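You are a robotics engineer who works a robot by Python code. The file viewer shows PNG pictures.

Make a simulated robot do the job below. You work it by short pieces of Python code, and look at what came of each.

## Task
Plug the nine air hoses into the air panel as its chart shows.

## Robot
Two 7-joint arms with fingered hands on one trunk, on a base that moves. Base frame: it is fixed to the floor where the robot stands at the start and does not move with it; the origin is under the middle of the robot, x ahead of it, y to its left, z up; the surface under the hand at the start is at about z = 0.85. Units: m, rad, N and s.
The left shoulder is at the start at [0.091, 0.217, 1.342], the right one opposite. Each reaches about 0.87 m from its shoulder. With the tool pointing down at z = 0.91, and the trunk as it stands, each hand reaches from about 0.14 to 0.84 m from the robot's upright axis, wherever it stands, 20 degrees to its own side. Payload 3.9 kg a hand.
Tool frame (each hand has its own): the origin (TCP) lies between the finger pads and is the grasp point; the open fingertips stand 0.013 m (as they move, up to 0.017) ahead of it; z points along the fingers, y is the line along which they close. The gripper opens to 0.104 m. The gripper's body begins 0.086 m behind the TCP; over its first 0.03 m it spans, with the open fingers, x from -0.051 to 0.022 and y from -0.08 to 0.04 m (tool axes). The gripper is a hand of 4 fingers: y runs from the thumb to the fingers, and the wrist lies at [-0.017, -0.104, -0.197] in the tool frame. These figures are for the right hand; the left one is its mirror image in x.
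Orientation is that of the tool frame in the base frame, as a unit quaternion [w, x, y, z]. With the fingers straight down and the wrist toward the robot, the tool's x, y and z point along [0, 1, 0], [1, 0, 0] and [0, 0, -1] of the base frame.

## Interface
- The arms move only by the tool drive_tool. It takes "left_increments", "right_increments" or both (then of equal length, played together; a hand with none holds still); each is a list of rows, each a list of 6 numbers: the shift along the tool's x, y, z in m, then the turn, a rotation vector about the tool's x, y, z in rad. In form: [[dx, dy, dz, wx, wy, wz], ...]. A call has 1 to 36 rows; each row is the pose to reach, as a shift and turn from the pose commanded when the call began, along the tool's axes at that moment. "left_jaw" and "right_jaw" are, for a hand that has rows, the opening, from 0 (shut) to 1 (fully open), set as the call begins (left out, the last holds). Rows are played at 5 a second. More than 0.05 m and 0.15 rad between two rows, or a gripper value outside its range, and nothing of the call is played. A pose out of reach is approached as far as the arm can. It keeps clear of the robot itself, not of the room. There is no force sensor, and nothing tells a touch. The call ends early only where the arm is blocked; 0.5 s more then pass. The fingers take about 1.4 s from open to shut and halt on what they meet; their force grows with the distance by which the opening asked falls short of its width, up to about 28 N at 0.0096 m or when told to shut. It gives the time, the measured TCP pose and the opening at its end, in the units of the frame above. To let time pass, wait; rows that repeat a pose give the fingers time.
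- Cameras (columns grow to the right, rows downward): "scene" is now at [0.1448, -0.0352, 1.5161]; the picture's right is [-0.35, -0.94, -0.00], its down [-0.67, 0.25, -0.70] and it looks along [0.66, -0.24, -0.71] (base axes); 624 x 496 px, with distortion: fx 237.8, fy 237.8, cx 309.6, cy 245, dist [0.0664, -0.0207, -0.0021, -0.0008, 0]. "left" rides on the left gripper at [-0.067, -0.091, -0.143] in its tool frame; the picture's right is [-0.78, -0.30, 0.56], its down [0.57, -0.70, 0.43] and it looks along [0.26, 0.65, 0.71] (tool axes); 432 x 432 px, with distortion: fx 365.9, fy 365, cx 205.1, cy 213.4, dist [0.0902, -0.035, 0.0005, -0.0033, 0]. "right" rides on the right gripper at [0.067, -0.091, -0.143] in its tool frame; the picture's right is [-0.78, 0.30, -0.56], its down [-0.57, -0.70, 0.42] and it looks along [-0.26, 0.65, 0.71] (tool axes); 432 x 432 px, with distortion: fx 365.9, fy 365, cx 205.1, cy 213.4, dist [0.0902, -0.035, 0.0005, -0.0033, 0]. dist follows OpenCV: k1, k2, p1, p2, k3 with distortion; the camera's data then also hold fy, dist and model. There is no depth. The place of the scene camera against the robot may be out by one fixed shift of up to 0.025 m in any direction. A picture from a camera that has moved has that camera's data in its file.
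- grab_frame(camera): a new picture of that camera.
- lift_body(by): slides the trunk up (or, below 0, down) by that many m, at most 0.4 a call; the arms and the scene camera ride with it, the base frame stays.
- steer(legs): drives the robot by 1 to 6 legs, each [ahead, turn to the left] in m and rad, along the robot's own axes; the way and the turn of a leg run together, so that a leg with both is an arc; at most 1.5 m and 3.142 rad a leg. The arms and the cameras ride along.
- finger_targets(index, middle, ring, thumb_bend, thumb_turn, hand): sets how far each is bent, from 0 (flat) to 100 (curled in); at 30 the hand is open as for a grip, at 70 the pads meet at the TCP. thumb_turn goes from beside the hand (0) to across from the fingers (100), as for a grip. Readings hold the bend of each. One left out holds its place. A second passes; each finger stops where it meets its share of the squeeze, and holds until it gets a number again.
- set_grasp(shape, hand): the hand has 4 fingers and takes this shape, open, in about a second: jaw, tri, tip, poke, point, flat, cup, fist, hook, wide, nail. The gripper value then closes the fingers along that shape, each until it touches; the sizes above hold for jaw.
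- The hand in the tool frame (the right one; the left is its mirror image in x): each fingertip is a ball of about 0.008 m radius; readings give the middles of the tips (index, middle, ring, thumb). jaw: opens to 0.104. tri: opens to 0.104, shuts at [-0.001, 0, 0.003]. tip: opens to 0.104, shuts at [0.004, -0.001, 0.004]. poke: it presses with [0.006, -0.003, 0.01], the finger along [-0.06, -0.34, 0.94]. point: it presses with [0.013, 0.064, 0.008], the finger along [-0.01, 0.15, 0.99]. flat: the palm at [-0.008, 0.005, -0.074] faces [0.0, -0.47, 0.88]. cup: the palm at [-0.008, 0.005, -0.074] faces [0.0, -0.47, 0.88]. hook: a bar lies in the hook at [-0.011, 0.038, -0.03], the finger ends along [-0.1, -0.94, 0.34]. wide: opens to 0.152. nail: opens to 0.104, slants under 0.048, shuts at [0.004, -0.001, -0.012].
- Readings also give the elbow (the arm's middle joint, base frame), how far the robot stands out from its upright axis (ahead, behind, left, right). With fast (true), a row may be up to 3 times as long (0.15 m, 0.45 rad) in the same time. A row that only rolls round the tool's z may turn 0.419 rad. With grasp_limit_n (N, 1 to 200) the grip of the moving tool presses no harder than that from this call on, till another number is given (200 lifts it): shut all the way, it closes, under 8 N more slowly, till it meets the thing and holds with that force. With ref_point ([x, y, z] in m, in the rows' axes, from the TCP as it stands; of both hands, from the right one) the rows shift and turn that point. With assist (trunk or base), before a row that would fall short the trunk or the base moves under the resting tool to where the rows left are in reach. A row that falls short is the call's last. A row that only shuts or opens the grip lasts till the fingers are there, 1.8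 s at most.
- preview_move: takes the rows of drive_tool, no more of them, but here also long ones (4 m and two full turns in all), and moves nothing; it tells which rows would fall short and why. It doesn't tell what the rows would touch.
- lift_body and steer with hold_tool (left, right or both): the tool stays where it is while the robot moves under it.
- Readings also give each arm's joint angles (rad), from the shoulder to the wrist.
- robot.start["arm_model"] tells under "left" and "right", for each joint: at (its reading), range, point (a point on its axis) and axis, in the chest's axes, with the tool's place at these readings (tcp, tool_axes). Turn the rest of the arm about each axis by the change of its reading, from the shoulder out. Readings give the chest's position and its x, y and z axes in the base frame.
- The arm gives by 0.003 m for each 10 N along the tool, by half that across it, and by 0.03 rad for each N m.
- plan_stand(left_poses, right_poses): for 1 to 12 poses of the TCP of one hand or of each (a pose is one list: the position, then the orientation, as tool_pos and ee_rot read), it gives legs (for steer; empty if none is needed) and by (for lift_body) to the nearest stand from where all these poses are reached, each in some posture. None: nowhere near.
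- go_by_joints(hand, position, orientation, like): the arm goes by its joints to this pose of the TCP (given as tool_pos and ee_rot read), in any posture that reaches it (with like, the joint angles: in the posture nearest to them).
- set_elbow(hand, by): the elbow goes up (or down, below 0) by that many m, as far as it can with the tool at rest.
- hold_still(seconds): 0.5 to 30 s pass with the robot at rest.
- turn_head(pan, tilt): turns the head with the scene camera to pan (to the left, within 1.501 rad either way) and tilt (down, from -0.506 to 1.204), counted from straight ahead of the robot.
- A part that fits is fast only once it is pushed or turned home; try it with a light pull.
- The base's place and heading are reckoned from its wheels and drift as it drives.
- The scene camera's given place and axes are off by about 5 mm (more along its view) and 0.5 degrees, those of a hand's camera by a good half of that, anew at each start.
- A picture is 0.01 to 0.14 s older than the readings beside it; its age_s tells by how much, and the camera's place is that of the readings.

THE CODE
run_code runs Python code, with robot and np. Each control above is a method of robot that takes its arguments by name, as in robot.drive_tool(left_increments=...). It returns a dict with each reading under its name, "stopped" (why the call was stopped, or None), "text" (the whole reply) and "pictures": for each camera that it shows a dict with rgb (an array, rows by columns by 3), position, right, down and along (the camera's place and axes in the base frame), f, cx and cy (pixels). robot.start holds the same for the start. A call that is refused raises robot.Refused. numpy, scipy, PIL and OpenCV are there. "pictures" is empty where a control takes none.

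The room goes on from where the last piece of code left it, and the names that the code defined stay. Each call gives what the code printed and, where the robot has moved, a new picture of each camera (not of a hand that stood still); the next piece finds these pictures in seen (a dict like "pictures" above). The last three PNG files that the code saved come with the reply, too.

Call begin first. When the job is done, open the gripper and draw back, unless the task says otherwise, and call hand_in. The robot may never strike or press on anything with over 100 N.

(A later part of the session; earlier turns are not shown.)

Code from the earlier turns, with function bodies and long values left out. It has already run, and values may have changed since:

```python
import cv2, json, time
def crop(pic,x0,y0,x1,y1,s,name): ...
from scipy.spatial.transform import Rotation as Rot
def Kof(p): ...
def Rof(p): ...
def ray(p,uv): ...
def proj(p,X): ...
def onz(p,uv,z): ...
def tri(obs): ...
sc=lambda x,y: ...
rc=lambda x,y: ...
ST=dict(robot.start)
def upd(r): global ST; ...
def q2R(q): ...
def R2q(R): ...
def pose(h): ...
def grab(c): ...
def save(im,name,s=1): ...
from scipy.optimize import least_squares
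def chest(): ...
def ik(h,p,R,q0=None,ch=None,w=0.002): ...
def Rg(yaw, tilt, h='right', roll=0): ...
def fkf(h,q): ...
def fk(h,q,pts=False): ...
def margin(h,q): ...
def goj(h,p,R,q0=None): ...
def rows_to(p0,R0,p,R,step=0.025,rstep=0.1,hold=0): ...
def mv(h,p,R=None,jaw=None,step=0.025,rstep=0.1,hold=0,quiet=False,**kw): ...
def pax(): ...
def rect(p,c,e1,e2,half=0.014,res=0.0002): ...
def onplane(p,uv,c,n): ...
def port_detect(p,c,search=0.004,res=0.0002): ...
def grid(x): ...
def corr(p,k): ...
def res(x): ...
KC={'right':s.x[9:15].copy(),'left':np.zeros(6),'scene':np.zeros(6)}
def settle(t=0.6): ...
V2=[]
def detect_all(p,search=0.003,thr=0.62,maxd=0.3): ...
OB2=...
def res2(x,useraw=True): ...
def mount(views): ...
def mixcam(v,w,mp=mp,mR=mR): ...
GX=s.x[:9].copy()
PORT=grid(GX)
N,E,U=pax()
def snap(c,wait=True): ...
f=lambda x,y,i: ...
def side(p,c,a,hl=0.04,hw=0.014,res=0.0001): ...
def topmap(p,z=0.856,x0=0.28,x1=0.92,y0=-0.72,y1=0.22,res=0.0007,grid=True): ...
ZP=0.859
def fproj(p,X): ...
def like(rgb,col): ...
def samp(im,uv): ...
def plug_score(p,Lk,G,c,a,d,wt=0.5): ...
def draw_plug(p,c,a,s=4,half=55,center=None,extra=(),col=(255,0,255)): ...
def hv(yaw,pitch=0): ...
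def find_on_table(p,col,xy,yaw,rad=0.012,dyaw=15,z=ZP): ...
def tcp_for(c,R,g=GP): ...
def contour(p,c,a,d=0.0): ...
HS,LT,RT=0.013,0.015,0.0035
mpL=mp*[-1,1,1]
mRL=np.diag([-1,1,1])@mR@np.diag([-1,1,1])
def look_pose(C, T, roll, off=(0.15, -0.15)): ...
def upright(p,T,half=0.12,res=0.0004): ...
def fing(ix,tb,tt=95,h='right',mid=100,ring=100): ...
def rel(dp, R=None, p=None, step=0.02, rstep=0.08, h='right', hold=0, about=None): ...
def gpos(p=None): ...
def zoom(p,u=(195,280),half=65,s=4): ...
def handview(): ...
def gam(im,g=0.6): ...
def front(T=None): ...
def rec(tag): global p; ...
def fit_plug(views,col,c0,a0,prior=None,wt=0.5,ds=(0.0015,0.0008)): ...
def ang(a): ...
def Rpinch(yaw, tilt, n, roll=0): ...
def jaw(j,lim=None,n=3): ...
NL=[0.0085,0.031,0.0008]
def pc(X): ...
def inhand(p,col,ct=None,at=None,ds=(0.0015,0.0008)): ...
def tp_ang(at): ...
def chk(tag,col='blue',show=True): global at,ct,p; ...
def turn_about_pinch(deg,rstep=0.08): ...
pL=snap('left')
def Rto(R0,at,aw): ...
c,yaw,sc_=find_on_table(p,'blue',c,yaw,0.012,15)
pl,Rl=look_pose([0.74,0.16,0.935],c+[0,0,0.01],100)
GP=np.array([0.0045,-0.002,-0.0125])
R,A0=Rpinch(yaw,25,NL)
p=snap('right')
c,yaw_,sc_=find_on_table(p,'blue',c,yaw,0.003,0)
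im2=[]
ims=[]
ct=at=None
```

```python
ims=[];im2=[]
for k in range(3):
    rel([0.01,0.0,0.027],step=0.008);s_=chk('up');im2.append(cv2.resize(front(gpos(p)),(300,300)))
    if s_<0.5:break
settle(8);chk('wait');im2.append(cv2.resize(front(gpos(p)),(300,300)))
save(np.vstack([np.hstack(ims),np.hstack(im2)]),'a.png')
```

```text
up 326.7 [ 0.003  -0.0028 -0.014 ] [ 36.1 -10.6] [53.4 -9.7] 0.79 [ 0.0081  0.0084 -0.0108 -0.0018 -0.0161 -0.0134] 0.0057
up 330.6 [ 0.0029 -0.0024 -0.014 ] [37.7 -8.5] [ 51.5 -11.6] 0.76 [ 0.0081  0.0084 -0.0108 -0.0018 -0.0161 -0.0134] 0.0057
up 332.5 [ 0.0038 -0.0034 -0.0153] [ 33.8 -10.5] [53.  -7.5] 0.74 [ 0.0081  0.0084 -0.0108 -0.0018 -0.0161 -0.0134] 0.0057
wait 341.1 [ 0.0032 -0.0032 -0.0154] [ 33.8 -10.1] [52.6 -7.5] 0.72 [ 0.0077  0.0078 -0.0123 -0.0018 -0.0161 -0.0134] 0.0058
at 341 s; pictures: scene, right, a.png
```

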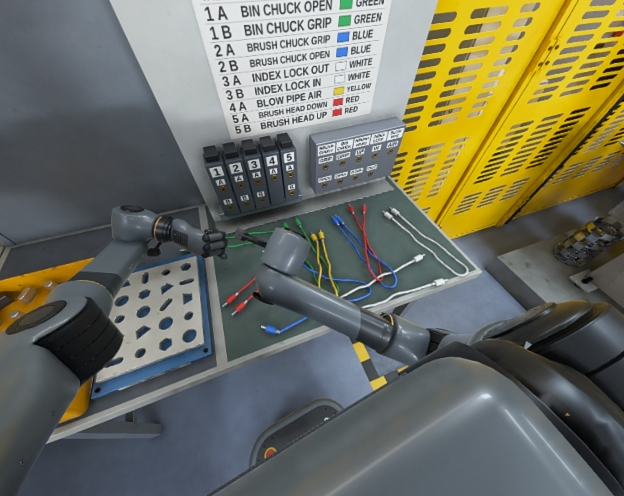

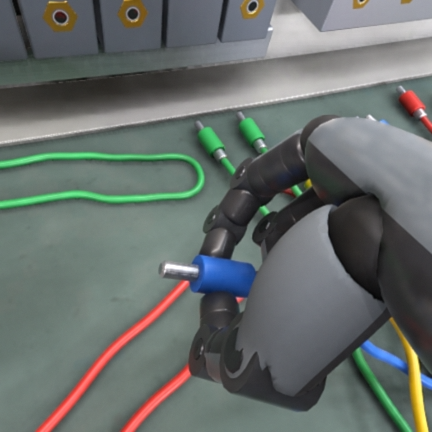

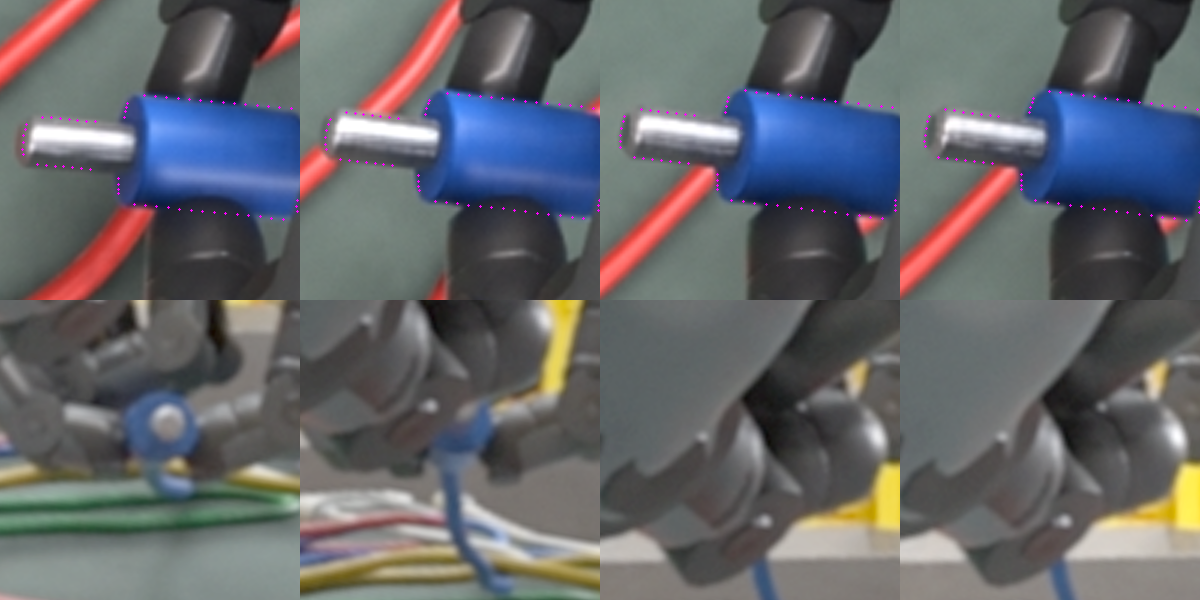

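```python
print(p['position'],gpos())
def armpts(h):
    c_,C=chest();t,R,ps=fk(h,ST[h+'_joint angles'],True);return [C@x+c_ for x in ps]
print(armpts('right')[3:])
VL=[]
for C_,T_,roll,off in [([0.62,0.22,1.0],'2A',100,(0.3,-0.1)),([0.56,0.2,1.05],'2B',70,(0.3,0.1)),([0.58,0.16,0.98],'2A',125,(0.2,-0.3)),([0.66,0.22,1.08],'2B',130,(0.3,0.2)),([0.6,0.25,1.12],'2A',90,(0.0,-0.35)),([0.68,0.24,0.98],'3A',110,(0.3,0.3)),([0.56,0.14,1.02],'1A',50,(0.3,-0.2)),([0.64,0.2,0.96],'2B',80,(0.35,0.0))]:
    pl,Rl=look_pose(C_,PORT[T_],roll,off);q,e=ik('left',pl,Rl)
    print(pl,round(e,4),round(margin('left',q),2),round((pl-PORT['1B'])@N,3),round(np.linalg.norm(pl-p['position']),3))
```

```text
[ 0.5357 -0.0282  1.098 ] [ 0.5847 -0.0862  0.9498]
[array([ 0.187 , -0.2672,  0.9889]), array([ 0.2732, -0.1952,  1.0021]), array([ 0.4534, -0.0864,  1.1171]), array([ 0.4869, -0.0959,  1.0746])]
[0.7388 0.0999 1.0675] 0.0 0.94 -0.083 0.242
[0.7    0.084  1.0452] 0.0 0.83 -0.119 0.206
[0.7156 0.0824 1.0732] 0.0 0.72 -0.104 0.213
[0.7036 0.0452 1.0548] 0.0 1.02 -0.111 0.188
[0.7563 0.1657 1.0806] 0.0 0.89 -0.074 0.294
[0.6978 0.069  1.0392] 0.0 0.89 -0.12 0.198
[0.7395 0.1115 1.0132] 0.0 0.79 -0.084 0.261
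[0.761  0.0723 1.0061] 0.0 1.08 -0.057 0.263
at 341 s; pictures: none, as the robot has not moved
```

```python
mv('left',pose('left')[0]+[-0.03,0.05,0.06],quiet=True)
for C_,T_,roll,off in [([0.62,0.22,1.0],'2A',100,(0.3,-0.1)),([0.56,0.2,1.05],'2B',70,(0.3,0.1)),([0.58,0.16,0.98],'2A',125,(0.2,-0.3)),([0.66,0.22,1.08],'2B',130,(0.3,0.2)),([0.6,0.25,1.12],'2A',90,(0.0,-0.35)),([0.68,0.24,0.98],'3A',110,(0.3,0.3)),([0.56,0.14,1.02],'1A',50,(0.3,-0.2)),([0.62,0.2,0.96],'2B',80,(0.35,0.0))]:
    pl,Rl=look_pose(C_,PORT[T_],roll,off);mv('left',pl,Rl,quiet=True);VL.append(snap('left'))
OBL=[]
for i,v in enumerate(VL):
    d=detect_all(v,search=0.009,thr=0.6,maxd=0.5);print(i,{k:(round(x[2],2),np.round(x[1]@E*1e3,1),np.round(x[1][2]*1e3,1)) for k,x in d.items()})
    OBL+=[(i,n,x[0],x[2]) for n,x in d.items()]
save(np.vstack([np.hstack([v['rgb'] for v in VL[i:i+4]]) for i in (0,4)]),'a.png')
```

```text
0 {'1A': (0.78, np.float64(0.4), np.float64(1.0)), '1B': (0.82, np.float64(-0.2), np.float64(1.6)), '2A': (0.81, np.float64(0.0), np.float64(1.0)), '2B': (0.8, np.float64(-0.2), np.float64(1.4)), '3A': (0.79, np.float64(0.0), np.float64(0.8)), '3B': (0.8, np.float64(-0.6), np.float64(1.2)), '4A': (0.73, np.float64(-0.4), np.float64(0.6)), '5A': (0.71, np.float64(-0.4), np.float64(0.8)), '5B': (0.73, np.float64(-1.4), np.float64(1.2))}
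1 {'1A': (0.82, np.float64(-0.6), np.float64(1.4)), '1B': (0.82, np.float64(-0.6), np.float64(2.4)), '2A': (0.82, np.float64(-1.2), np.float64(1.4)), '2B': (0.83, np.float64(-1.4), np.float64(2.2)), '3A': (0.81, np.float64(-1.6), np.float64(1.2)), '3B': (0.78, np.float64(-1.8), np.float64(2.6)), '4A': (0.78, np.float64(-2.0), np.float64(1.4)), '5A': (0.73, np.float64(-2.2), np.float64(1.6)), '5B': (0.73, np.float64(-2.6), np.float64(2.4))}
2 {'1A': (0.85, np.float64(0.6), np.float64(1.6)), '1B': (0.83, np.float64(0.2), np.float64(2.2)), '2A': (0.85, np.float64(0.2), np.float64(1.6)), '2B': (0.85, np.float64(-0.4), np.float64(2.0)), '3A': (0.82, np.float64(-0.2), np.float64(1.4)), '4A': (0.8, np.float64(-0.6), np.float64(1.2))}
3 {'1A': (0.85, np.float64(3.4), np.float64(0.4)), '1B': (0.87, np.float64(3.2), np.float64(0.6)), '2A': (0.81, np.float64(3.8), np.float64(0.4)), '2B': (0.78, np.float64(3.4), np.float64(0.2)), '3A': (0.76, np.float64(4.0), np.float64(0.4)), '3B': (0.74, np.float64(3.4), np.float64(0.4)), '4A': (0.7, np.float64(4.6), np.float64(0.6)), '5A': (0.65, np.float64(5.0), np.float64(0.2))}
4 {'1A': (0.78, np.float64(-1.6), np.float64(0.4)), '1B': (0.79, np.float64(-1.8), np.float64(1.8)), '2A': (0.75, np.float64(-2.0), np.float64(0.0)), '2B': (0.76, np.float64(-2.4), np.float64(1.4)), '3A': (0.8, np.float64(-2.0), np.float64(0.0)), '3B': (0.75, np.float64(-3.2), np.float64(1.4)), '4A': (0.75, np.float64(-2.0), np.float64(0.0))}
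5 {'1A': (0.83, np.float64(6.2), np.float64(1.8)), '2A': (0.78, np.float64(6.4), np.float64(2.0)), '2B': (0.79, np.float64(5.8), np.float64(1.4)), '3A': (0.72, np.float64(7.0), np.float64(2.6)), '3B': (0.78, np.float64(6.4), np.float64(1.4)), '4A': (0.73, np.float64(7.8), np.float64(2.4)), '5A': (0.64, np.float64(9.2), np.float64(2.8))}
6 {'1A': (0.87, np.float64(-2.6), np.float64(-1.0)), '1B': (0.85, np.float64(-2.8), np.float64(0.0)), '2A': (0.85, np.float64(-3.2), np.float64(-1.2)), '3A': (0.87, np.float64(-4.0), np.float64(-1.4))}
7 {'1A': (0.81, np.float64(-0.4), np.float64(0.4)), '1B': (0.83, np.float64(-0.6), np.float64(1.0)), '2A': (0.81, np.float64(-0.6), np.float64(0.4)), '2B': (0.8, np.float64(-1.2), np.float64(0.8)), '3A': (0.79, np.float64(-1.4), np.float64(0.4)), '3B': (0.79, np.float64(-1.6), np.float64(0.8)), '4A': (0.77, np.float64(-1.8), np.float64(0.2)), '5A': (0.73, np.float64(-1.8), np.float64(0.4)), '5B': (0.73, np.float64(-2.4), np.float64(1.0))}
at 368 s; pictures: scene, left, a.png
```

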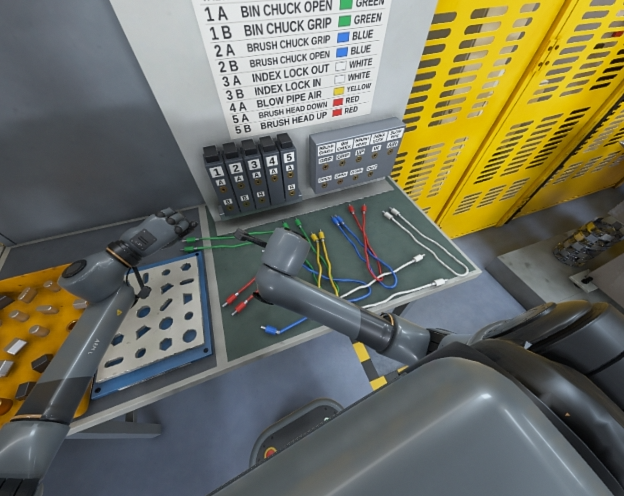

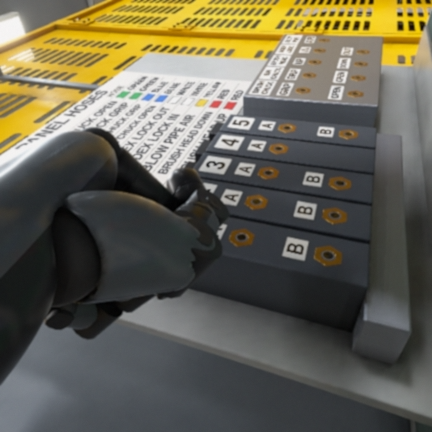

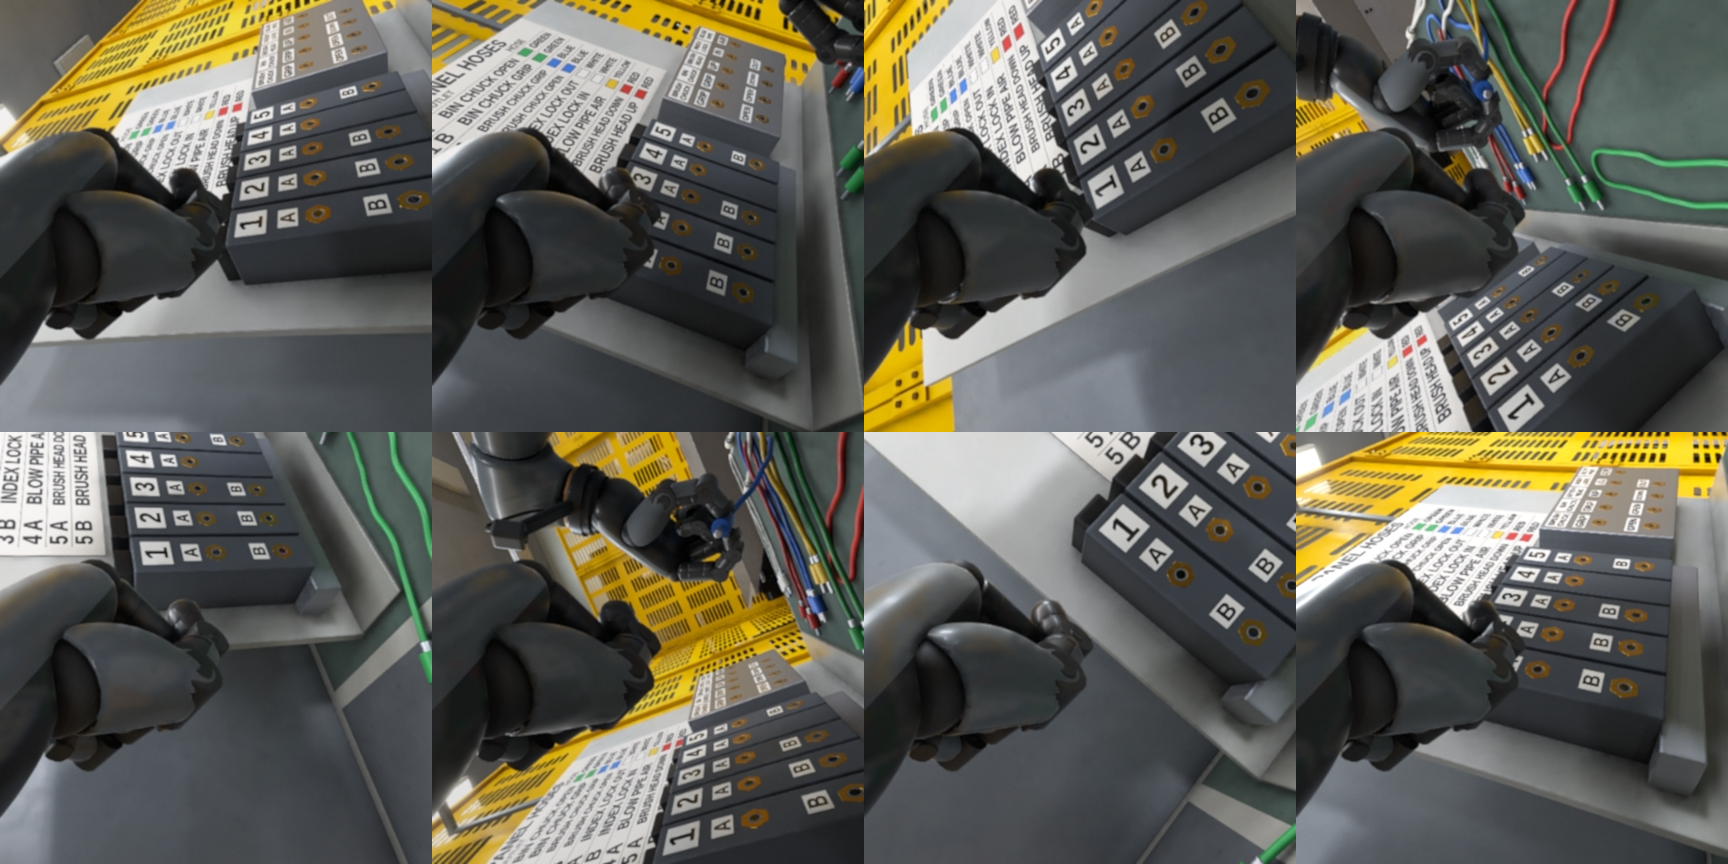

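```python
mpL2,mRL2,a_,b_=mount(VL);print(mpL2,a_,b_);print(Rot.from_matrix(mRL.T@mRL2).as_rotvec())
ML=[mixcam(v,0.5,mpL,mRL) for v in VL];MR=[mixcam(v,0.5) for v in V2]
nl,nr=len(ML),len(MR)
def camobs(M,OB,k,dv,G):
    r=[]
    for i,m in enumerate(M):
        o=[x for x in OB if x[0]==i]
        if not o: continue
        q=corr(corr(m,k),dv[i]);r.append((fproj(q,np.array([G[x[1]] for x in o]))-np.array([x[2] for x in o])).ravel()/0.25)
    return np.concatenate(r)
SIG=np.array([.0005]*3+[.0012]*3)
def res4(x):
    G=grid(x);dl=x[21:21+6*nl].reshape(-1,6);dr=x[21+6*nl:].reshape(-1,6)
    return np.r_[camobs(MR,OB2,x[9:15],dr,G),camobs(ML,OBL,x[15:21],dl,G),(dl/SIG).ravel(),(dr/SIG).ravel(),x[9:12]/.002,x[12:15]/.004,x[15:18]/.002,x[18:21]/.004]
s4=least_squares(res4,np.r_[GX,KC['right'],np.zeros(6+6*(nl+nr))],x_scale=0.001,loss='soft_l1')
print(s4.x[:9],s4.x[9:15],s4.x[15:21],np.std(s4.fun[:2*len(OB2)]),np.std(s4.fun[2*len(OB2):2*len(OB2)+2*len(OBL)]))
print(np.sqrt(np.diag(np.linalg.inv(s4.jac.T@s4.jac)))[:21]);print(s4.x[21:].reshape(-1,6).std(0))
GX=s4.x[:9].copy();KC['right']=s4.x[9:15].copy();KC['left']=s4.x[15:21].copy()
PORT=grid(GX);PORT.pop('4B');PORT.pop('c5b');PH=GX[4];N,E,U=pax()
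USED=set()
def refine(p,search=0.003,thr=0.66,maxd=0.45,verbose=False):
    d={k:v for k,v in detect_all(p,search,thr,maxd).items() if k not in USED}
    if not d: return p,0
    X=np.array([PORT[k] for k in d]);uv=np.array([v[0] for v in d.values()])
    f=lambda k:np.r_[(fproj(corr({a:b for a,b in p.items() if a!='_R'},k),X)-uv).ravel()/0.3,k/SIG/1.5]
    o=least_squares(f,np.zeros(6),x_scale=0.001,loss='soft_l1')
    q=corr({a:b for a,b in p.items() if a!='_R'},o.x)
    if 'tp' in p:
        D=Rof(q)@Rof(p).T;q['tR']=D@p['tR'];q['tp']=q['position']+D@(p['tp']-p['position'])
    if verbose: print('refine',p['cam'],list(d),o.x,np.abs(o.fun[:-6]).max()*0.3)
    return q,len(d)
```

```text
[-0.0672 -0.0901 -0.1433] [0.0005 0.0003 0.0004] [0.0005 0.0007 0.0003]
[ 0.0002  0.0001 -0.0003]
[ 0.8037 -0.0409  0.9498  1.0198 -0.133   0.05    0.058   0.315  -0.0002] [-0.0017  0.0022  0.003  -0.0018 -0.0033  0.0027] [ 0.0002 -0.0009 -0.0033 -0.0015  0.0031 -0.0038] 0.2871122809339471 0.500364947944433
[0.0004 0.0004 0.0005 0.0005 0.0012 0.0001 0.0001 0.0004 0.0003 0.0005 0.0005 0.0005 0.0012 0.0012 0.0009 0.0006 0.0006 0.0007 0.0014 0.0011 0.0009]
[0.0003 0.0004 0.0003 0.0005 0.0004 0.0003]
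at 368 s; pictures: none, as the robot has not moved
```

```python
pl,Rl=look_pose([0.69,0.27,0.975],[0.72,-0.09,0.95],100,(0.25,-0.1));print(pl);mv('left',pl,Rl)
ct=np.array([0.0035,-0.0035,-0.0145]);at=np.array([np.cos(.5)*np.cos(.27),-np.sin(.27),np.sin(.5)*np.cos(.27)])
def Rins(at,roll=0,aw=None,nl=None):
    aw=N if aw is None else aw
    n=np.array(NL if nl is None else nl);n=n-at*(at@n);n/=np.linalg.norm(n)
    nw=np.cross(aw,U);nw/=np.linalg.norm(nw)
    return Rot.from_rotvec(aw*np.radians(roll)).as_matrix()@np.array([aw,nw,np.cross(aw,nw)]).T@np.array([at,n,np.cross(at,n)])
TIPL=HS+LT
R=Rins(at,0)
tgt=PORT['2B']-N*(TIPL+0.07)
q,e=ik('right',tgt-R@ct,R);print(q,e)
p=snap('right');rel(tgt-(p['tp']+p['tR']@ct),R,p,about=ct,step=0.012,rstep=0.07)
print(ST['right_joint angles'],ST['right_elbow'])
p,_=refine(snap('right'),verbose=True);pL,_=refine(snap('left',False),verbose=True)
cw,aw,sc_=fit_plug([p,pL],'blue',p['tp']+p['tR']@ct,p['tR']@at)
print(pc(cw),ang(aw),sc_,p['tR'].T@(cw-p['tp']),tp_ang(p['tR'].T@aw),p['tips'][[0,3]].ravel())
save(np.hstack([draw_plug(p,cw,aw,half=50),draw_plug(pL,cw,aw,s=8,half=25)]),'a.png')
im=gam(upright(pL,cw+[-0.02,0,0.07],0.13,0.0003)).copy()
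d=cw+[-0.02,0,0.07]-pL['position'];d/=np.linalg.norm(d);r_=np.cross(d,U);r_/=np.linalg.norm(r_)
X=onplane(pL,proj(pL,p['position']),cw+[-0.02,0,0.07],d)-(cw+[-0.02,0,0.07]);cv2.drawMarker(im,(int(433+X@r_/0.0003),int(433+X@np.cross(d,r_)/0.0003)),(255,0,255),0,20,1)
print(pc(p['position']));save(im,'b.png')
```

```text
[0.7491 0.1023 1.0133]
[ 0.667  -0.2088 -0.3575  1.0826 -0.5802 -1.9184  2.5478] 2.171712241646625e-05
[0.717, -0.052, -0.572, 1.129, -0.283, -1.995, 2.676] [0.3477, -0.1321, 1.06]
refine right ['3B'] [ 0.0004 -0.0002  0.0001  0.0002  0.0004  0.0001] 0.025295751140333778
refine left ['1A', '1B', '3A', '3B'] [ 0.0001  0.     -0.0002  0.0002  0.001  -0.    ] 0.18876509496772087
[-0.0991  0.0509  0.9511] [ 0.3 21.3] 0.8563283681869507 [ 0.0018 -0.0023 -0.0156] [  6.2 -23.8] [ 0.0084  0.0064 -0.0115 -0.002  -0.0153 -0.0129]
[-0.0781 -0.0197  1.0984]
at 375 s; pictures: scene, right, left, a.png, b.png
```

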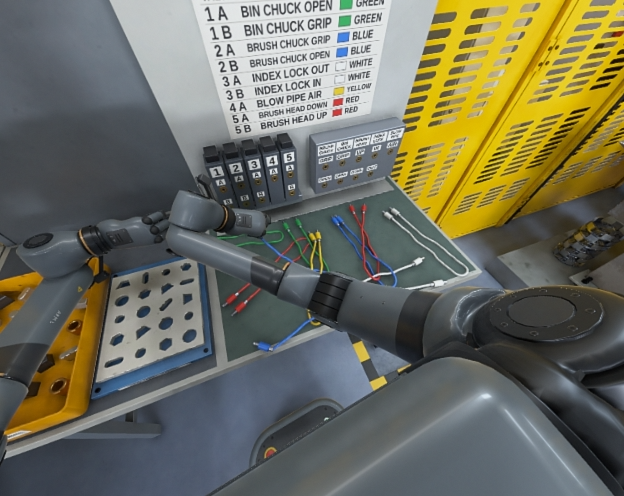

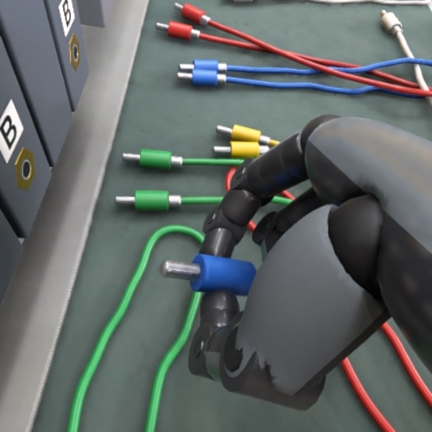

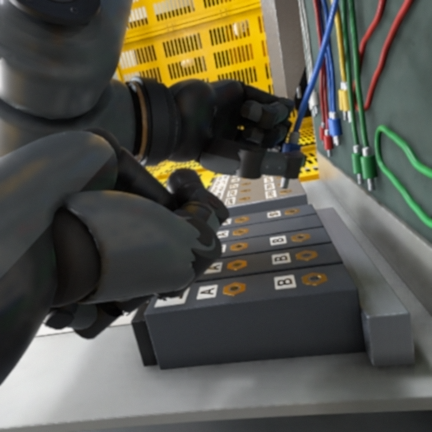

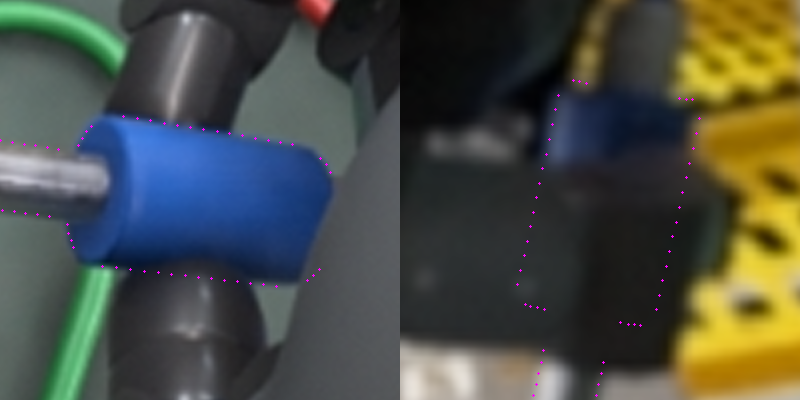

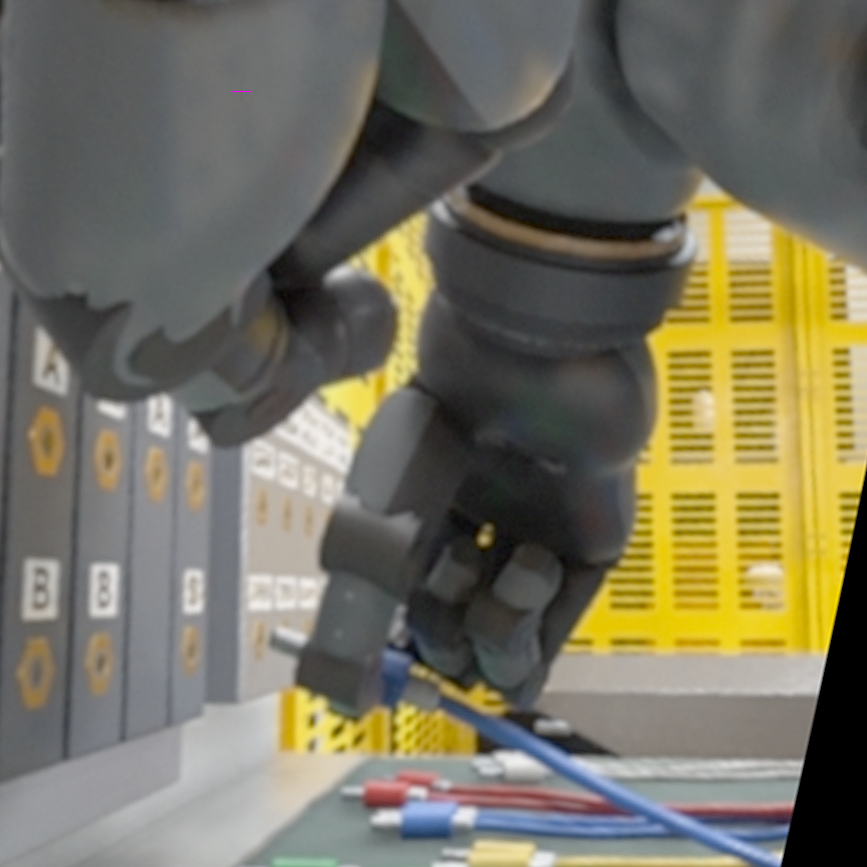

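```python
mv('left',pose('left')[0]+[-0.04,0.12,0.02],quiet=True)
def lt(tag,r): print(tag,r['left_shape'],r['left_bend'],np.array(r['left_fingertips'])[[0,1,3]].ravel(),r['left_gripper_width'])
lt('nail',upd(robot.set_grasp(shape='nail',hand='left')))
lt('0.2',upd(robot.drive_tool(left_increments=[[0]*6]*3,left_jaw=0.2)))
ims=[snap('left')['rgb']]
lt('turn',upd(robot.finger_targets(thumb_turn=94,hand='left')));ims.append(snap('left')['rgb'])
lt('index',upd(robot.finger_targets(index=74,hand='left')));ims.append(snap('left')['rgb'])
lt('thumb',upd(robot.finger_targets(thumb_bend=54,hand='left')));ims.append(snap('left')['rgb'])
for b in(70,74,78,82,86):
    lt('index %d'%b,upd(robot.finger_targets(index=b,middle=b,thumb_bend=35,hand='left')))
for b in(60,66,72,78,84,90):
    lt('thumb %d'%b,upd(robot.finger_targets(index=35,middle=35,ring=35,thumb_bend=b,hand='left')))
save(np.hstack(ims),'a.png')
```

```text
nail nail [33.0, 93.0, 95.0, 34.0, 96.0] [-0.0115  0.0552  0.004   0.0115 -0.0051 -0.0459 -0.0027 -0.0543  0.0027] 0.095
0.2 nail [72.0, 93.0, 95.0, 50.0, 100.0] [-0.0088  0.017  -0.0106  0.011  -0.0025 -0.0464 -0.0009 -0.0188 -0.0131] 0.0207
turn fingers [72.0, 93.0, 95.0, 50.0, 94.0] [-0.0088  0.017  -0.0106  0.011  -0.0025 -0.0464 -0.0087 -0.0211 -0.0121] 0.0226
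index fingers [77.0, 93.0, 95.0, 50.0, 94.0] [-0.0063 -0.0049 -0.008   0.011  -0.0025 -0.0464 -0.0098 -0.0197 -0.0121] 0.001
thumb fingers [74.0, 93.0, 95.0, 59.0, 94.0] [-0.0069 -0.0009 -0.0003  0.011  -0.0025 -0.0464 -0.0082 -0.0299  0.0032] 0.0143
index 70 fingers [70.0, 84.0, 95.0, 34.0, 92.0] [-0.0071  0.0078  0.0042  0.0106 -0.0038 -0.0291 -0.0087 -0.0549  0.0027] 0.048
index 74 fingers [74.0, 77.0, 95.0, 34.0, 92.0] [-0.0065 -0.002  -0.0015  0.0111 -0.0043 -0.0101 -0.0087 -0.0549  0.0027] 0.0391
index 78 fingers [78.0, 78.0, 95.0, 34.0, 92.0] [-0.0063 -0.0081 -0.0093  0.0108 -0.0056 -0.011  -0.0087 -0.0549  0.0027] 0.0336
index 82 fingers [82.0, 82.0, 95.0, 34.0, 92.0] [-0.0054 -0.0133 -0.0183  0.0109 -0.0108 -0.0193 -0.0087 -0.0549  0.0027] 0.0319
index 86 fingers [86.0, 86.0, 95.0, 34.0, 92.0] [-0.0067 -0.0147 -0.0269  0.0107 -0.0125 -0.0291 -0.0087 -0.0549  0.0027] 0.0353
thumb 60 fingers [68.0, 63.0, 79.0, 60.0, 95.0] [-0.0088  0.0179 -0.0028  0.0105  0.0214  0.0003 -0.0085 -0.024   0.0027] 0.0264
thumb 66 fingers [43.0, 35.0, 55.0, 66.0, 96.0] [-0.011   0.0429  0.0043  0.0107  0.0534  0.0037 -0.0074 -0.0166  0.0028] 0.0437
thumb 72 fingers [35.0, 35.0, 37.0, 74.0, 97.0] [-0.012   0.053   0.0044  0.0107  0.0534  0.0037 -0.0082 -0.0054  0.0019] 0.0436
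thumb 78 fingers [35.0, 35.0, 35.0, 80.0, 97.0] [-0.012   0.053   0.0044  0.0107  0.0534  0.0037 -0.0087  0.0054 -0.0036] 0.033
thumb 84 fingers [35.0, 35.0, 35.0, 84.0, 97.0] [-0.012   0.053   0.0044  0.0107  0.0534  0.0037 -0.0115  0.0154 -0.0101] 0.0248
thumb 90 fingers [35.0, 35.0, 35.0, 88.0, 97.0] [-0.012   0.053   0.0044  0.0107  0.0534  0.0037 -0.0114  0.0252 -0.0173] 0.0204
at 399 s; pictures: scene, left, a.png
```

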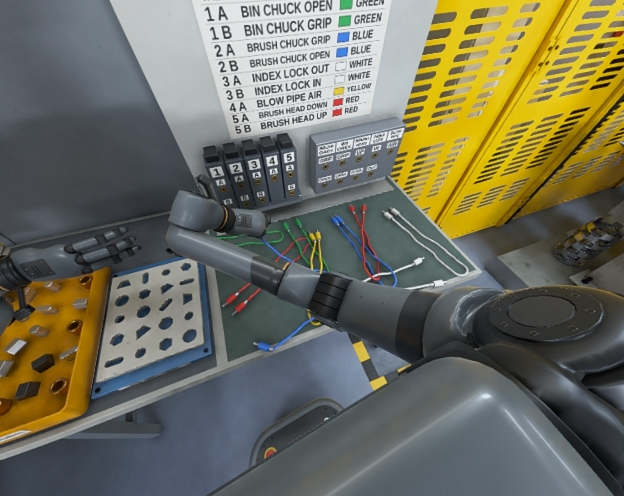

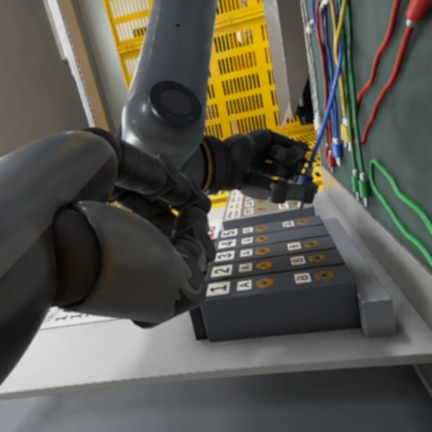

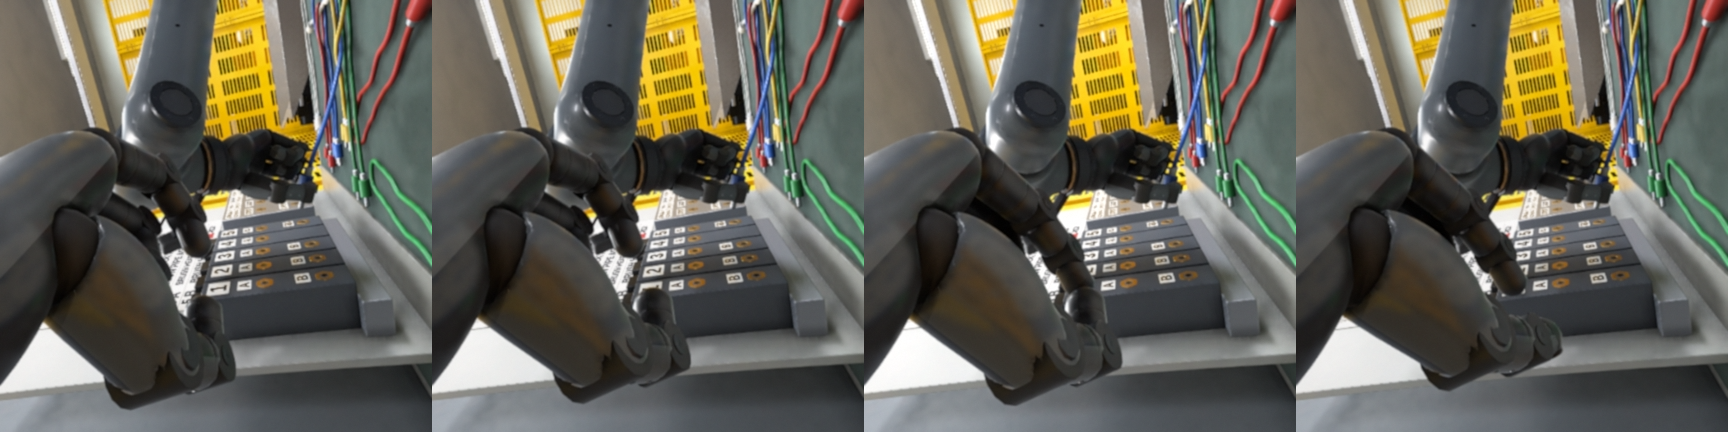

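```python
upd(robot.set_grasp(shape='fist',hand='left'))
p=snap('right');ct=np.array([0.0018,-0.0023,-0.0156]);at=p['tR'].T@aw
R=Rins(np.array([np.cos(.35)*np.cos(.3),-np.sin(.3),np.sin(.35)*np.cos(.3)]),0,hv(35))
rel(np.array([0.63,-0.07,0.92])-(p['tp']+p['tR']@ct),R,p,about=ct,step=0.012,rstep=0.07)
rel([0,0,-0.035],step=0.008)
pl,Rl=look_pose([0.70,0.21,0.95],[0.63,-0.07,0.885],110,(0.25,-0.1));print(pl);mv('left',pl,Rl)
ims=[];im2=[]
def two(tag,col='blue',show=True):
    global p,pL,ct,at,cw,aw
    p=snap('right');pL=snap('left',False)
    cw,aw,sc_=fit_plug([p,pL],col,p['tp']+p['tR']@ct,p['tR']@at)
    ct,at=p['tR'].T@(cw-p['tp']),p['tR'].T@aw
    print(tag,ST['t'],ang(aw),round(sc_,2),ct,tp_ang(at),p['tips'][[0,3]].ravel(),ST['right_gripper_width'])
    if show: ims.append(np.vstack([draw_plug(p,cw,aw,half=55,s=3,center=(200,275)),gam(draw_plug(pL,cw,aw,s=5,half=33))]))
    return sc_
two('start')
for tt in(98,96,94):
    upd(robot.finger_targets(thumb_turn=tt,hand='right'))
    if two('turn %d'%tt)<0.6: break
save(np.hstack(ims),'a.png')
```

```text
[0.6915 0.0293 0.9686]
start 407.8 [57.9 24. ] 0.3 [ 0.0011  0.0061 -0.0139] [ -9.1 -37.7] [ 0.0074 -0.0002 -0.0135 -0.0001 -0.008  -0.0146] 0.0
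turn 98 409.2 [60.7 23.9] 0.31 [ 0.0023  0.0069 -0.0135] [ -9.8 -40.2] [ 0.0071  0.     -0.0121  0.0022 -0.0082 -0.0136] 0.0
at 409 s; pictures: scene, right, left, a.png
```

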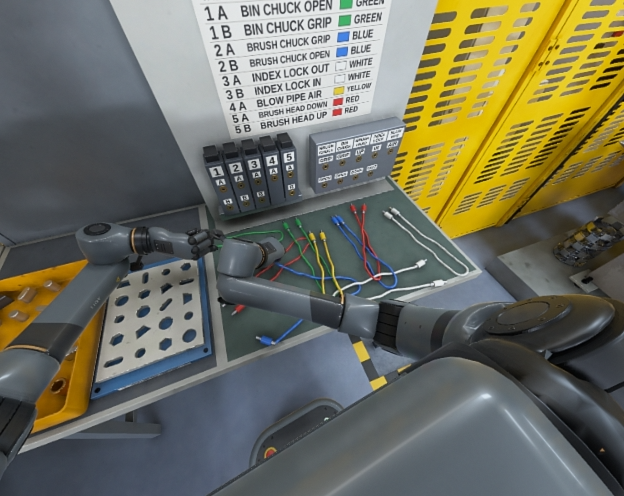

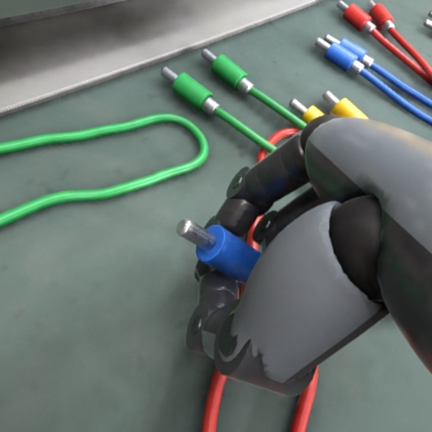

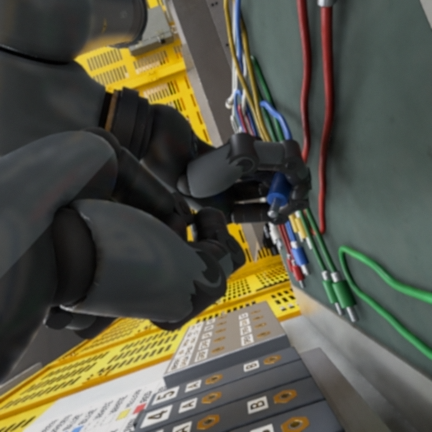

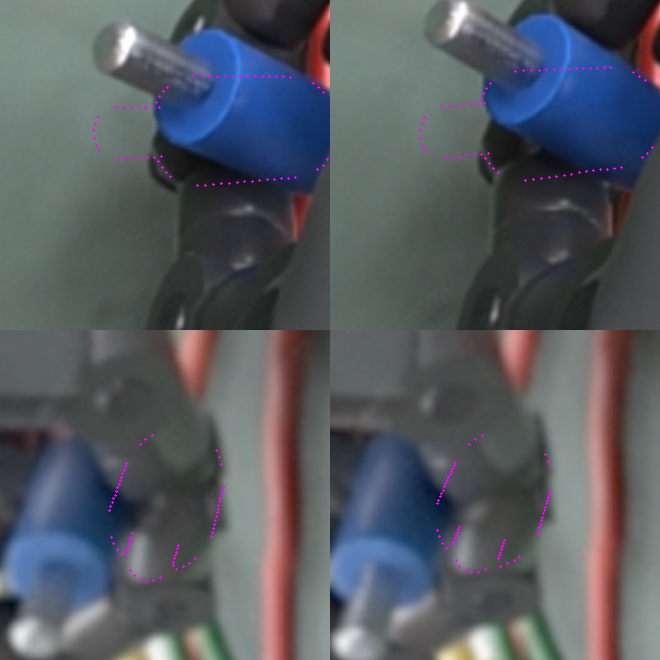

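```python
mv('left',pose('left')[0]+[0,0.1,0.03],quiet=True)
p=snap('right');rel(np.array([0.685,-0.045,0.88])-gpos(p),None,p,step=0.01)
p=snap('right');rel([0,0,0.863-gpos(p)[2]],None,p,step=0.005)
upd(robot.set_grasp(shape='nail',hand='right')) if 0 else None
r=jaw(0.15,5);print(r['right_shape'],r['right_fingertips']);r=jaw(0.3);print(r['right_fingertips'])
p=snap('right');save(p,'a.png')
rel([0,0,0.05],step=0.01)
```

```text
nail [[0.0083, 0.0162, -0.0122], [-0.0106, -0.0037, -0.0448], [-0.0297, -0.0073, -0.0538], [0.0006, -0.0162, -0.0128]]
[[0.0091, 0.0218, -0.0118], [-0.0109, -0.0032, -0.0453], [-0.0297, -0.0073, -0.0538], [-0.0005, -0.0236, -0.0126]]
at 420 s; pictures: scene, right, left, a.png
```

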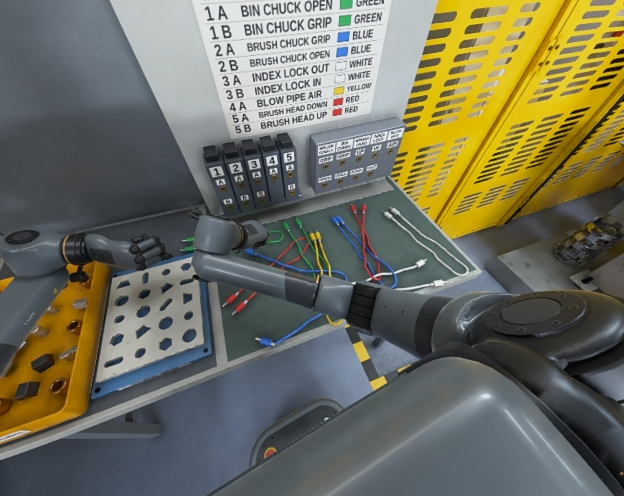

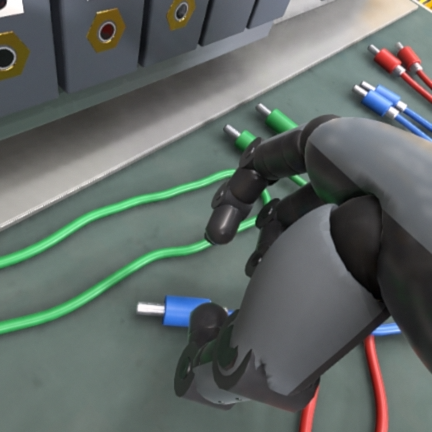

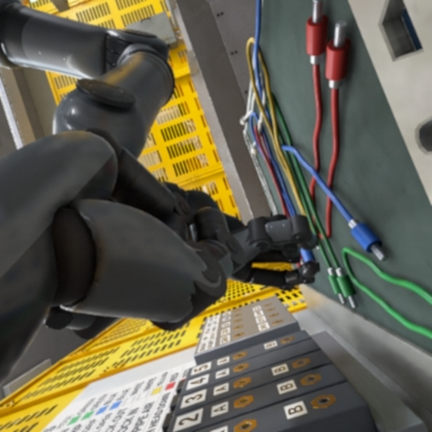

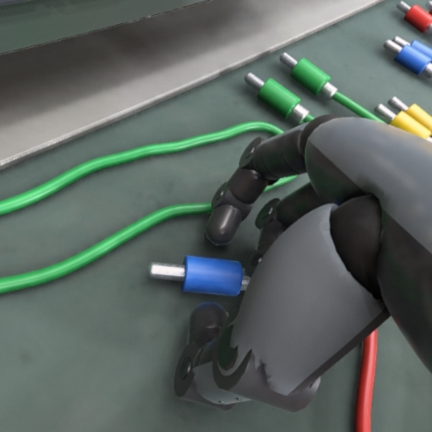

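```python
rel([-0.03,0,0.02])
r=fing(61,61.5,95,mid=0,ring=100)
for i in range(4): r=settle(1.0)
print(r['right_bend'],r['right_fingertips'])
GP=np.array([0.0078,-0.001,0.0037]);NL=[0.0005,0.031,0.0007]
p=snap('right');c,yaw,sc_=find_on_table(p,'blue',(0.685,-0.043),35,0.012,15);print(c,yaw,sc_)
R,A0=Rpinch(yaw,30,NL)
rel(c-0.02*hv(yaw)+[0,0,0.03]-gpos(p),R,p,about=GP)
p=snap('right');c,yaw,sc_=find_on_table(p,'blue',c,yaw,0.003,7.5);print(c,yaw,sc_)
R,A0=Rpinch(yaw,30,NL)
rel(c+[0,0,0.015]-gpos(p),R,p,about=GP)
pl,Rl=look_pose([0.74,0.25,0.95],c+[0,0,0.015],140,(0.25,-0.2));q,e=ik('left',pl,Rl);print(pl,q,e)
p=snap('right');print([np.round(p['tp']+p['tR']@t,4) for t in p['tips']],ST['right_joint angles'])
```

```text
[73.0, 73.0, 100.0, 62.0, 97.0] [[0.0078, 0.0075, -0.0045], [-0.0114, 0.0165, -0.0153], [-0.0296, -0.0102, -0.0604], [0.0075, -0.0198, 0.0034]]
[ 0.6869 -0.0456  0.859 ] 37.15439941391913 1.0054757595062256
[ 0.687 -0.045  0.859] 37.538019934758935 0.9173529744148254
[0.7218 0.0728 0.9866] [ 0.8442  0.751  -1.1755  0.978  -0.2959  1.1907 -0.6664] 3.248196806188056e-06
[array([ 0.6983, -0.0609,  0.8737]), array([ 0.7013, -0.1028,  0.8752]), array([ 0.6279, -0.0751,  0.9105]), array([ 0.6719, -0.029 ,  0.8743])] [0.382, 0.37, -0.876, 1.635, -0.267, -1.353, 2.103]
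at 431 s; pictures: scene, right
```

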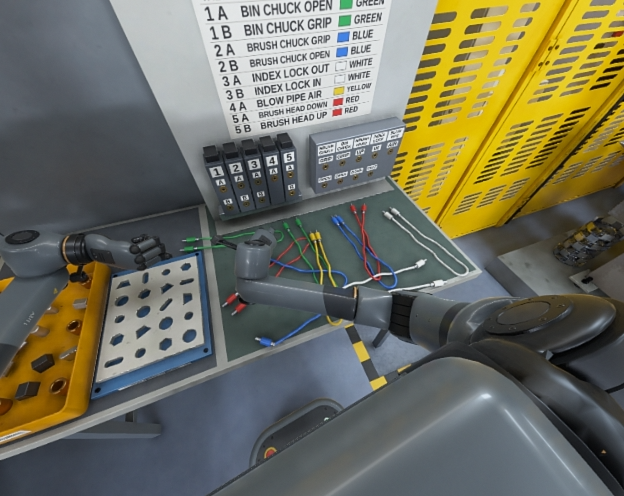

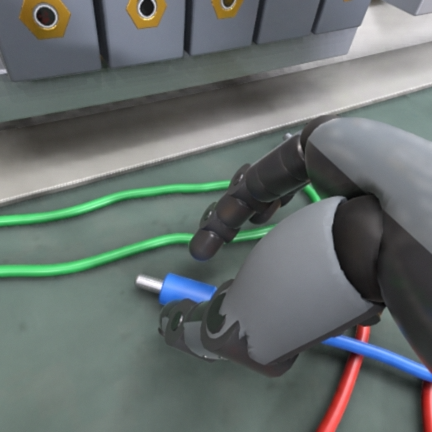

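```python
print(ST['right_bend'],ST['right_fingertips'])
rel([0,0,0.02])
for i in range(3):
    r=fing(61,61.5,95,mid=0,ring=100);print(r['t'],r['right_bend'],r['right_fingertips'])
mv('left',pl,Rl)
pL=snap('left');save(gam(upright(pL,gpos()+[0,0,0.02],0.1,0.0003)),'a.png')
```

```text
[61.0, 36.0, 100.0, 56.0, 96.0] [[0.0083, 0.0192, 0.0045], [-0.0104, 0.0548, -0.0075], [-0.0296, -0.0102, -0.0604], [0.0066, -0.0222, 0.0022]]
432.5 [61.0, 27.0, 100.0, 53.0, 96.0] [[0.0083, 0.0192, 0.0045], [-0.0105, 0.068, -0.0081], [-0.0296, -0.0102, -0.0604], [0.0074, -0.0205, 0.0023]]
433.8 [61.0, 25.0, 100.0, 52.0, 96.0] [[0.0083, 0.0192, 0.0045], [-0.0112, 0.0698, -0.0071], [-0.0296, -0.0102, -0.0604], [0.0074, -0.0205, 0.0023]]
434.7 [61.0, 23.0, 100.0, 52.0, 96.0] [[0.0083, 0.0192, 0.0045], [-0.0102, 0.0729, -0.0066], [-0.0296, -0.0102, -0.0604], [0.0069, -0.0199, 0.0025]]
at 437 s; pictures: scene, right, left, a.png
```

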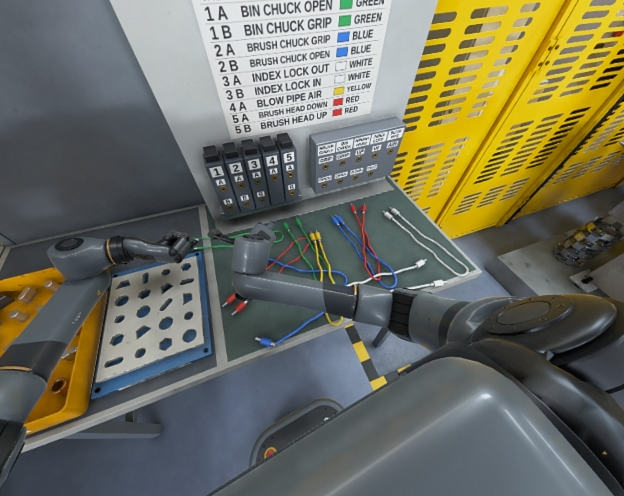

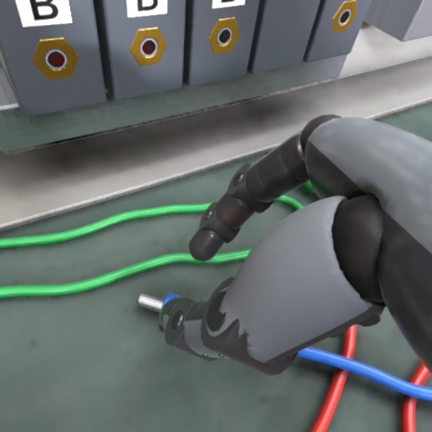

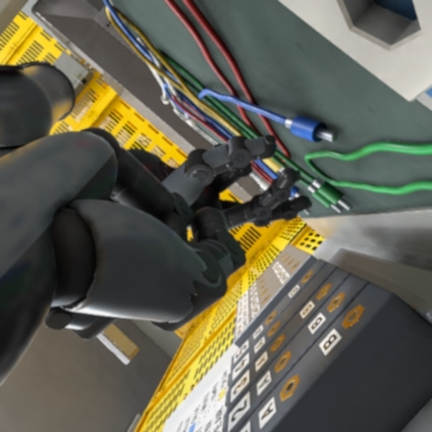

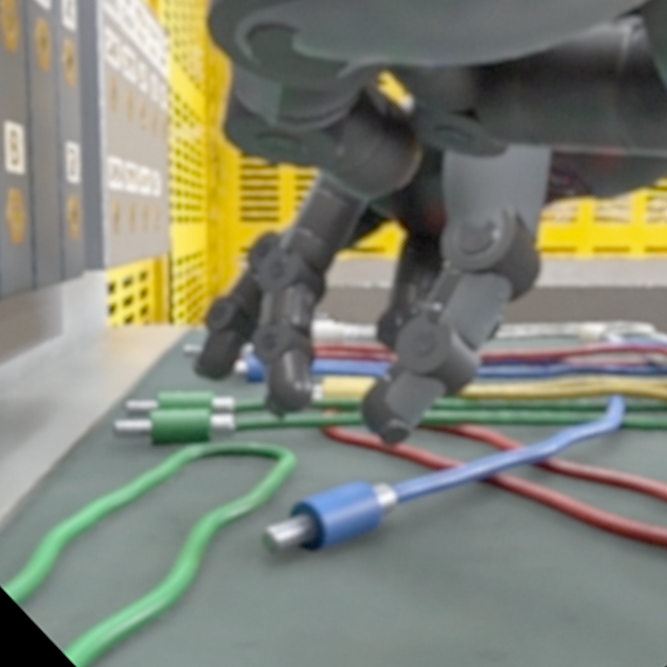

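```python
def limit(n): return upd(robot.drive_tool(right_increments=[[0]*6],grasp_limit_n=n))
limit(200)
for i in range(3):
    r=fing(61,61.5,95,mid=0,ring=100);print(r['t'],r['right_bend'],r['right_fingertips'])
p=snap('right');print([np.round(p['tp']+p['tR']@t-gpos(p),4) for t in p['tips']])
```

```text
438.8 [61.0, 0.0, 100.0, 50.0, 96.0] [[0.0083, 0.0192, 0.0045], [-0.0105, 0.1052, -0.0206], [-0.0296, -0.0102, -0.0604], [0.0061, -0.0206, 0.0025]]
439.7 [61.0, 0.0, 100.0, 52.0, 96.0] [[0.0083, 0.0192, 0.0045], [-0.0113, 0.1055, -0.0194], [-0.0296, -0.0102, -0.0604], [0.0061, -0.0206, 0.0025]]
440.6 [61.0, 0.0, 100.0, 52.0, 96.0] [[0.0083, 0.0192, 0.0045], [-0.0113, 0.1055, -0.0194], [-0.0296, -0.0102, -0.0604], [0.0061, -0.0206, 0.0025]]
[array([ 0.0125, -0.0159, -0.0002]), array([ 0.0398, -0.1026,  0.0117]), array([-0.0578, -0.0301,  0.0366]), array([-0.0132,  0.0146, -0.0001])]
at 441 s; pictures: scene
```

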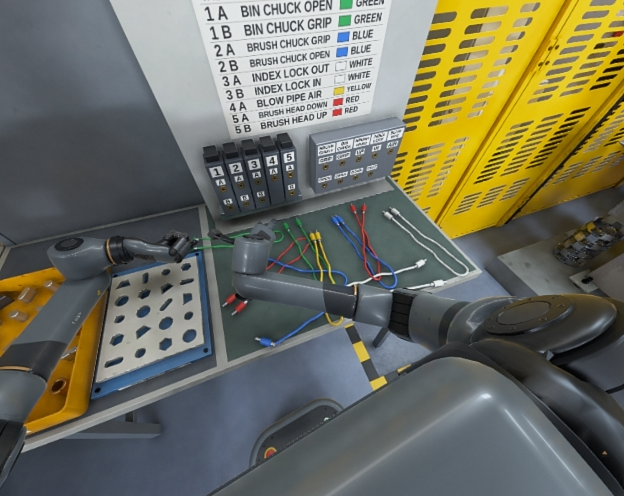

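```python
pl,Rl=look_pose([0.76,0.24,0.93],c+[0,0,0.015],140,(0.25,-0.1));q,e=ik('left',pl,Rl);print(pl,e)
if e<0.001: mv('left',pl,Rl)
p=snap('right');rel(c+[0,0,0.012]-gpos(p),R,p,about=GP)
p=snap('right');c,yaw_,sc_=find_on_table(p,'blue',c,yaw,0.003,0);print(c,yaw_,sc_)
rel(c+[0,0,-0.0005]-gpos(p),None,p,step=0.004)
ims=[];im2=[];rec('down')
limit(14);fing(70,70,95,mid=0);rec('shut')
rel([0,0,0.03],step=0.008);c0=c.copy();c=gpos();rec('lift')
save(np.vstack([np.hstack(ims),np.hstack(im2)]),'a.png')
ims=[];ct=np.array([0.0075,0.002,0.006]);at=A0.copy()
two('lift');save(np.hstack(ims),'b.png')
```

```text
[0.7179 0.0665 0.9645] 1.1851884321814551e-05
[ 0.6864 -0.0452  0.859 ] 36.80809552213546 0.8038113713264465
down [61.0, 0.0, 100.0, 54.0, 97.0] 0.025 [0.0014 0.0014 0.0032] [ 0.0083  0.0192  0.0045  0.0059 -0.0211  0.0028]
shut [70.0, 0.0, 100.0, 48.0, 97.0] 0.0138 [0.0013 0.0017 0.0037] [ 0.0066  0.0095  0.0042  0.0054 -0.0202  0.0031]
lift [70.0, 0.0, 100.0, 49.0, 98.0] 0.0078 [-0.0002  0.0005 -0.0002] [ 0.0064  0.0081  0.0046  0.006  -0.0153  0.003 ]
lift 451.3 [36.5  6.6] 0.39 [0.008  0.0002 0.004 ] [23.5  0. ] [ 0.0064  0.0081  0.0046  0.006  -0.0153  0.003 ] 0.0078
at 451 s; pictures: scene, right, left, a.png, b.png
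```

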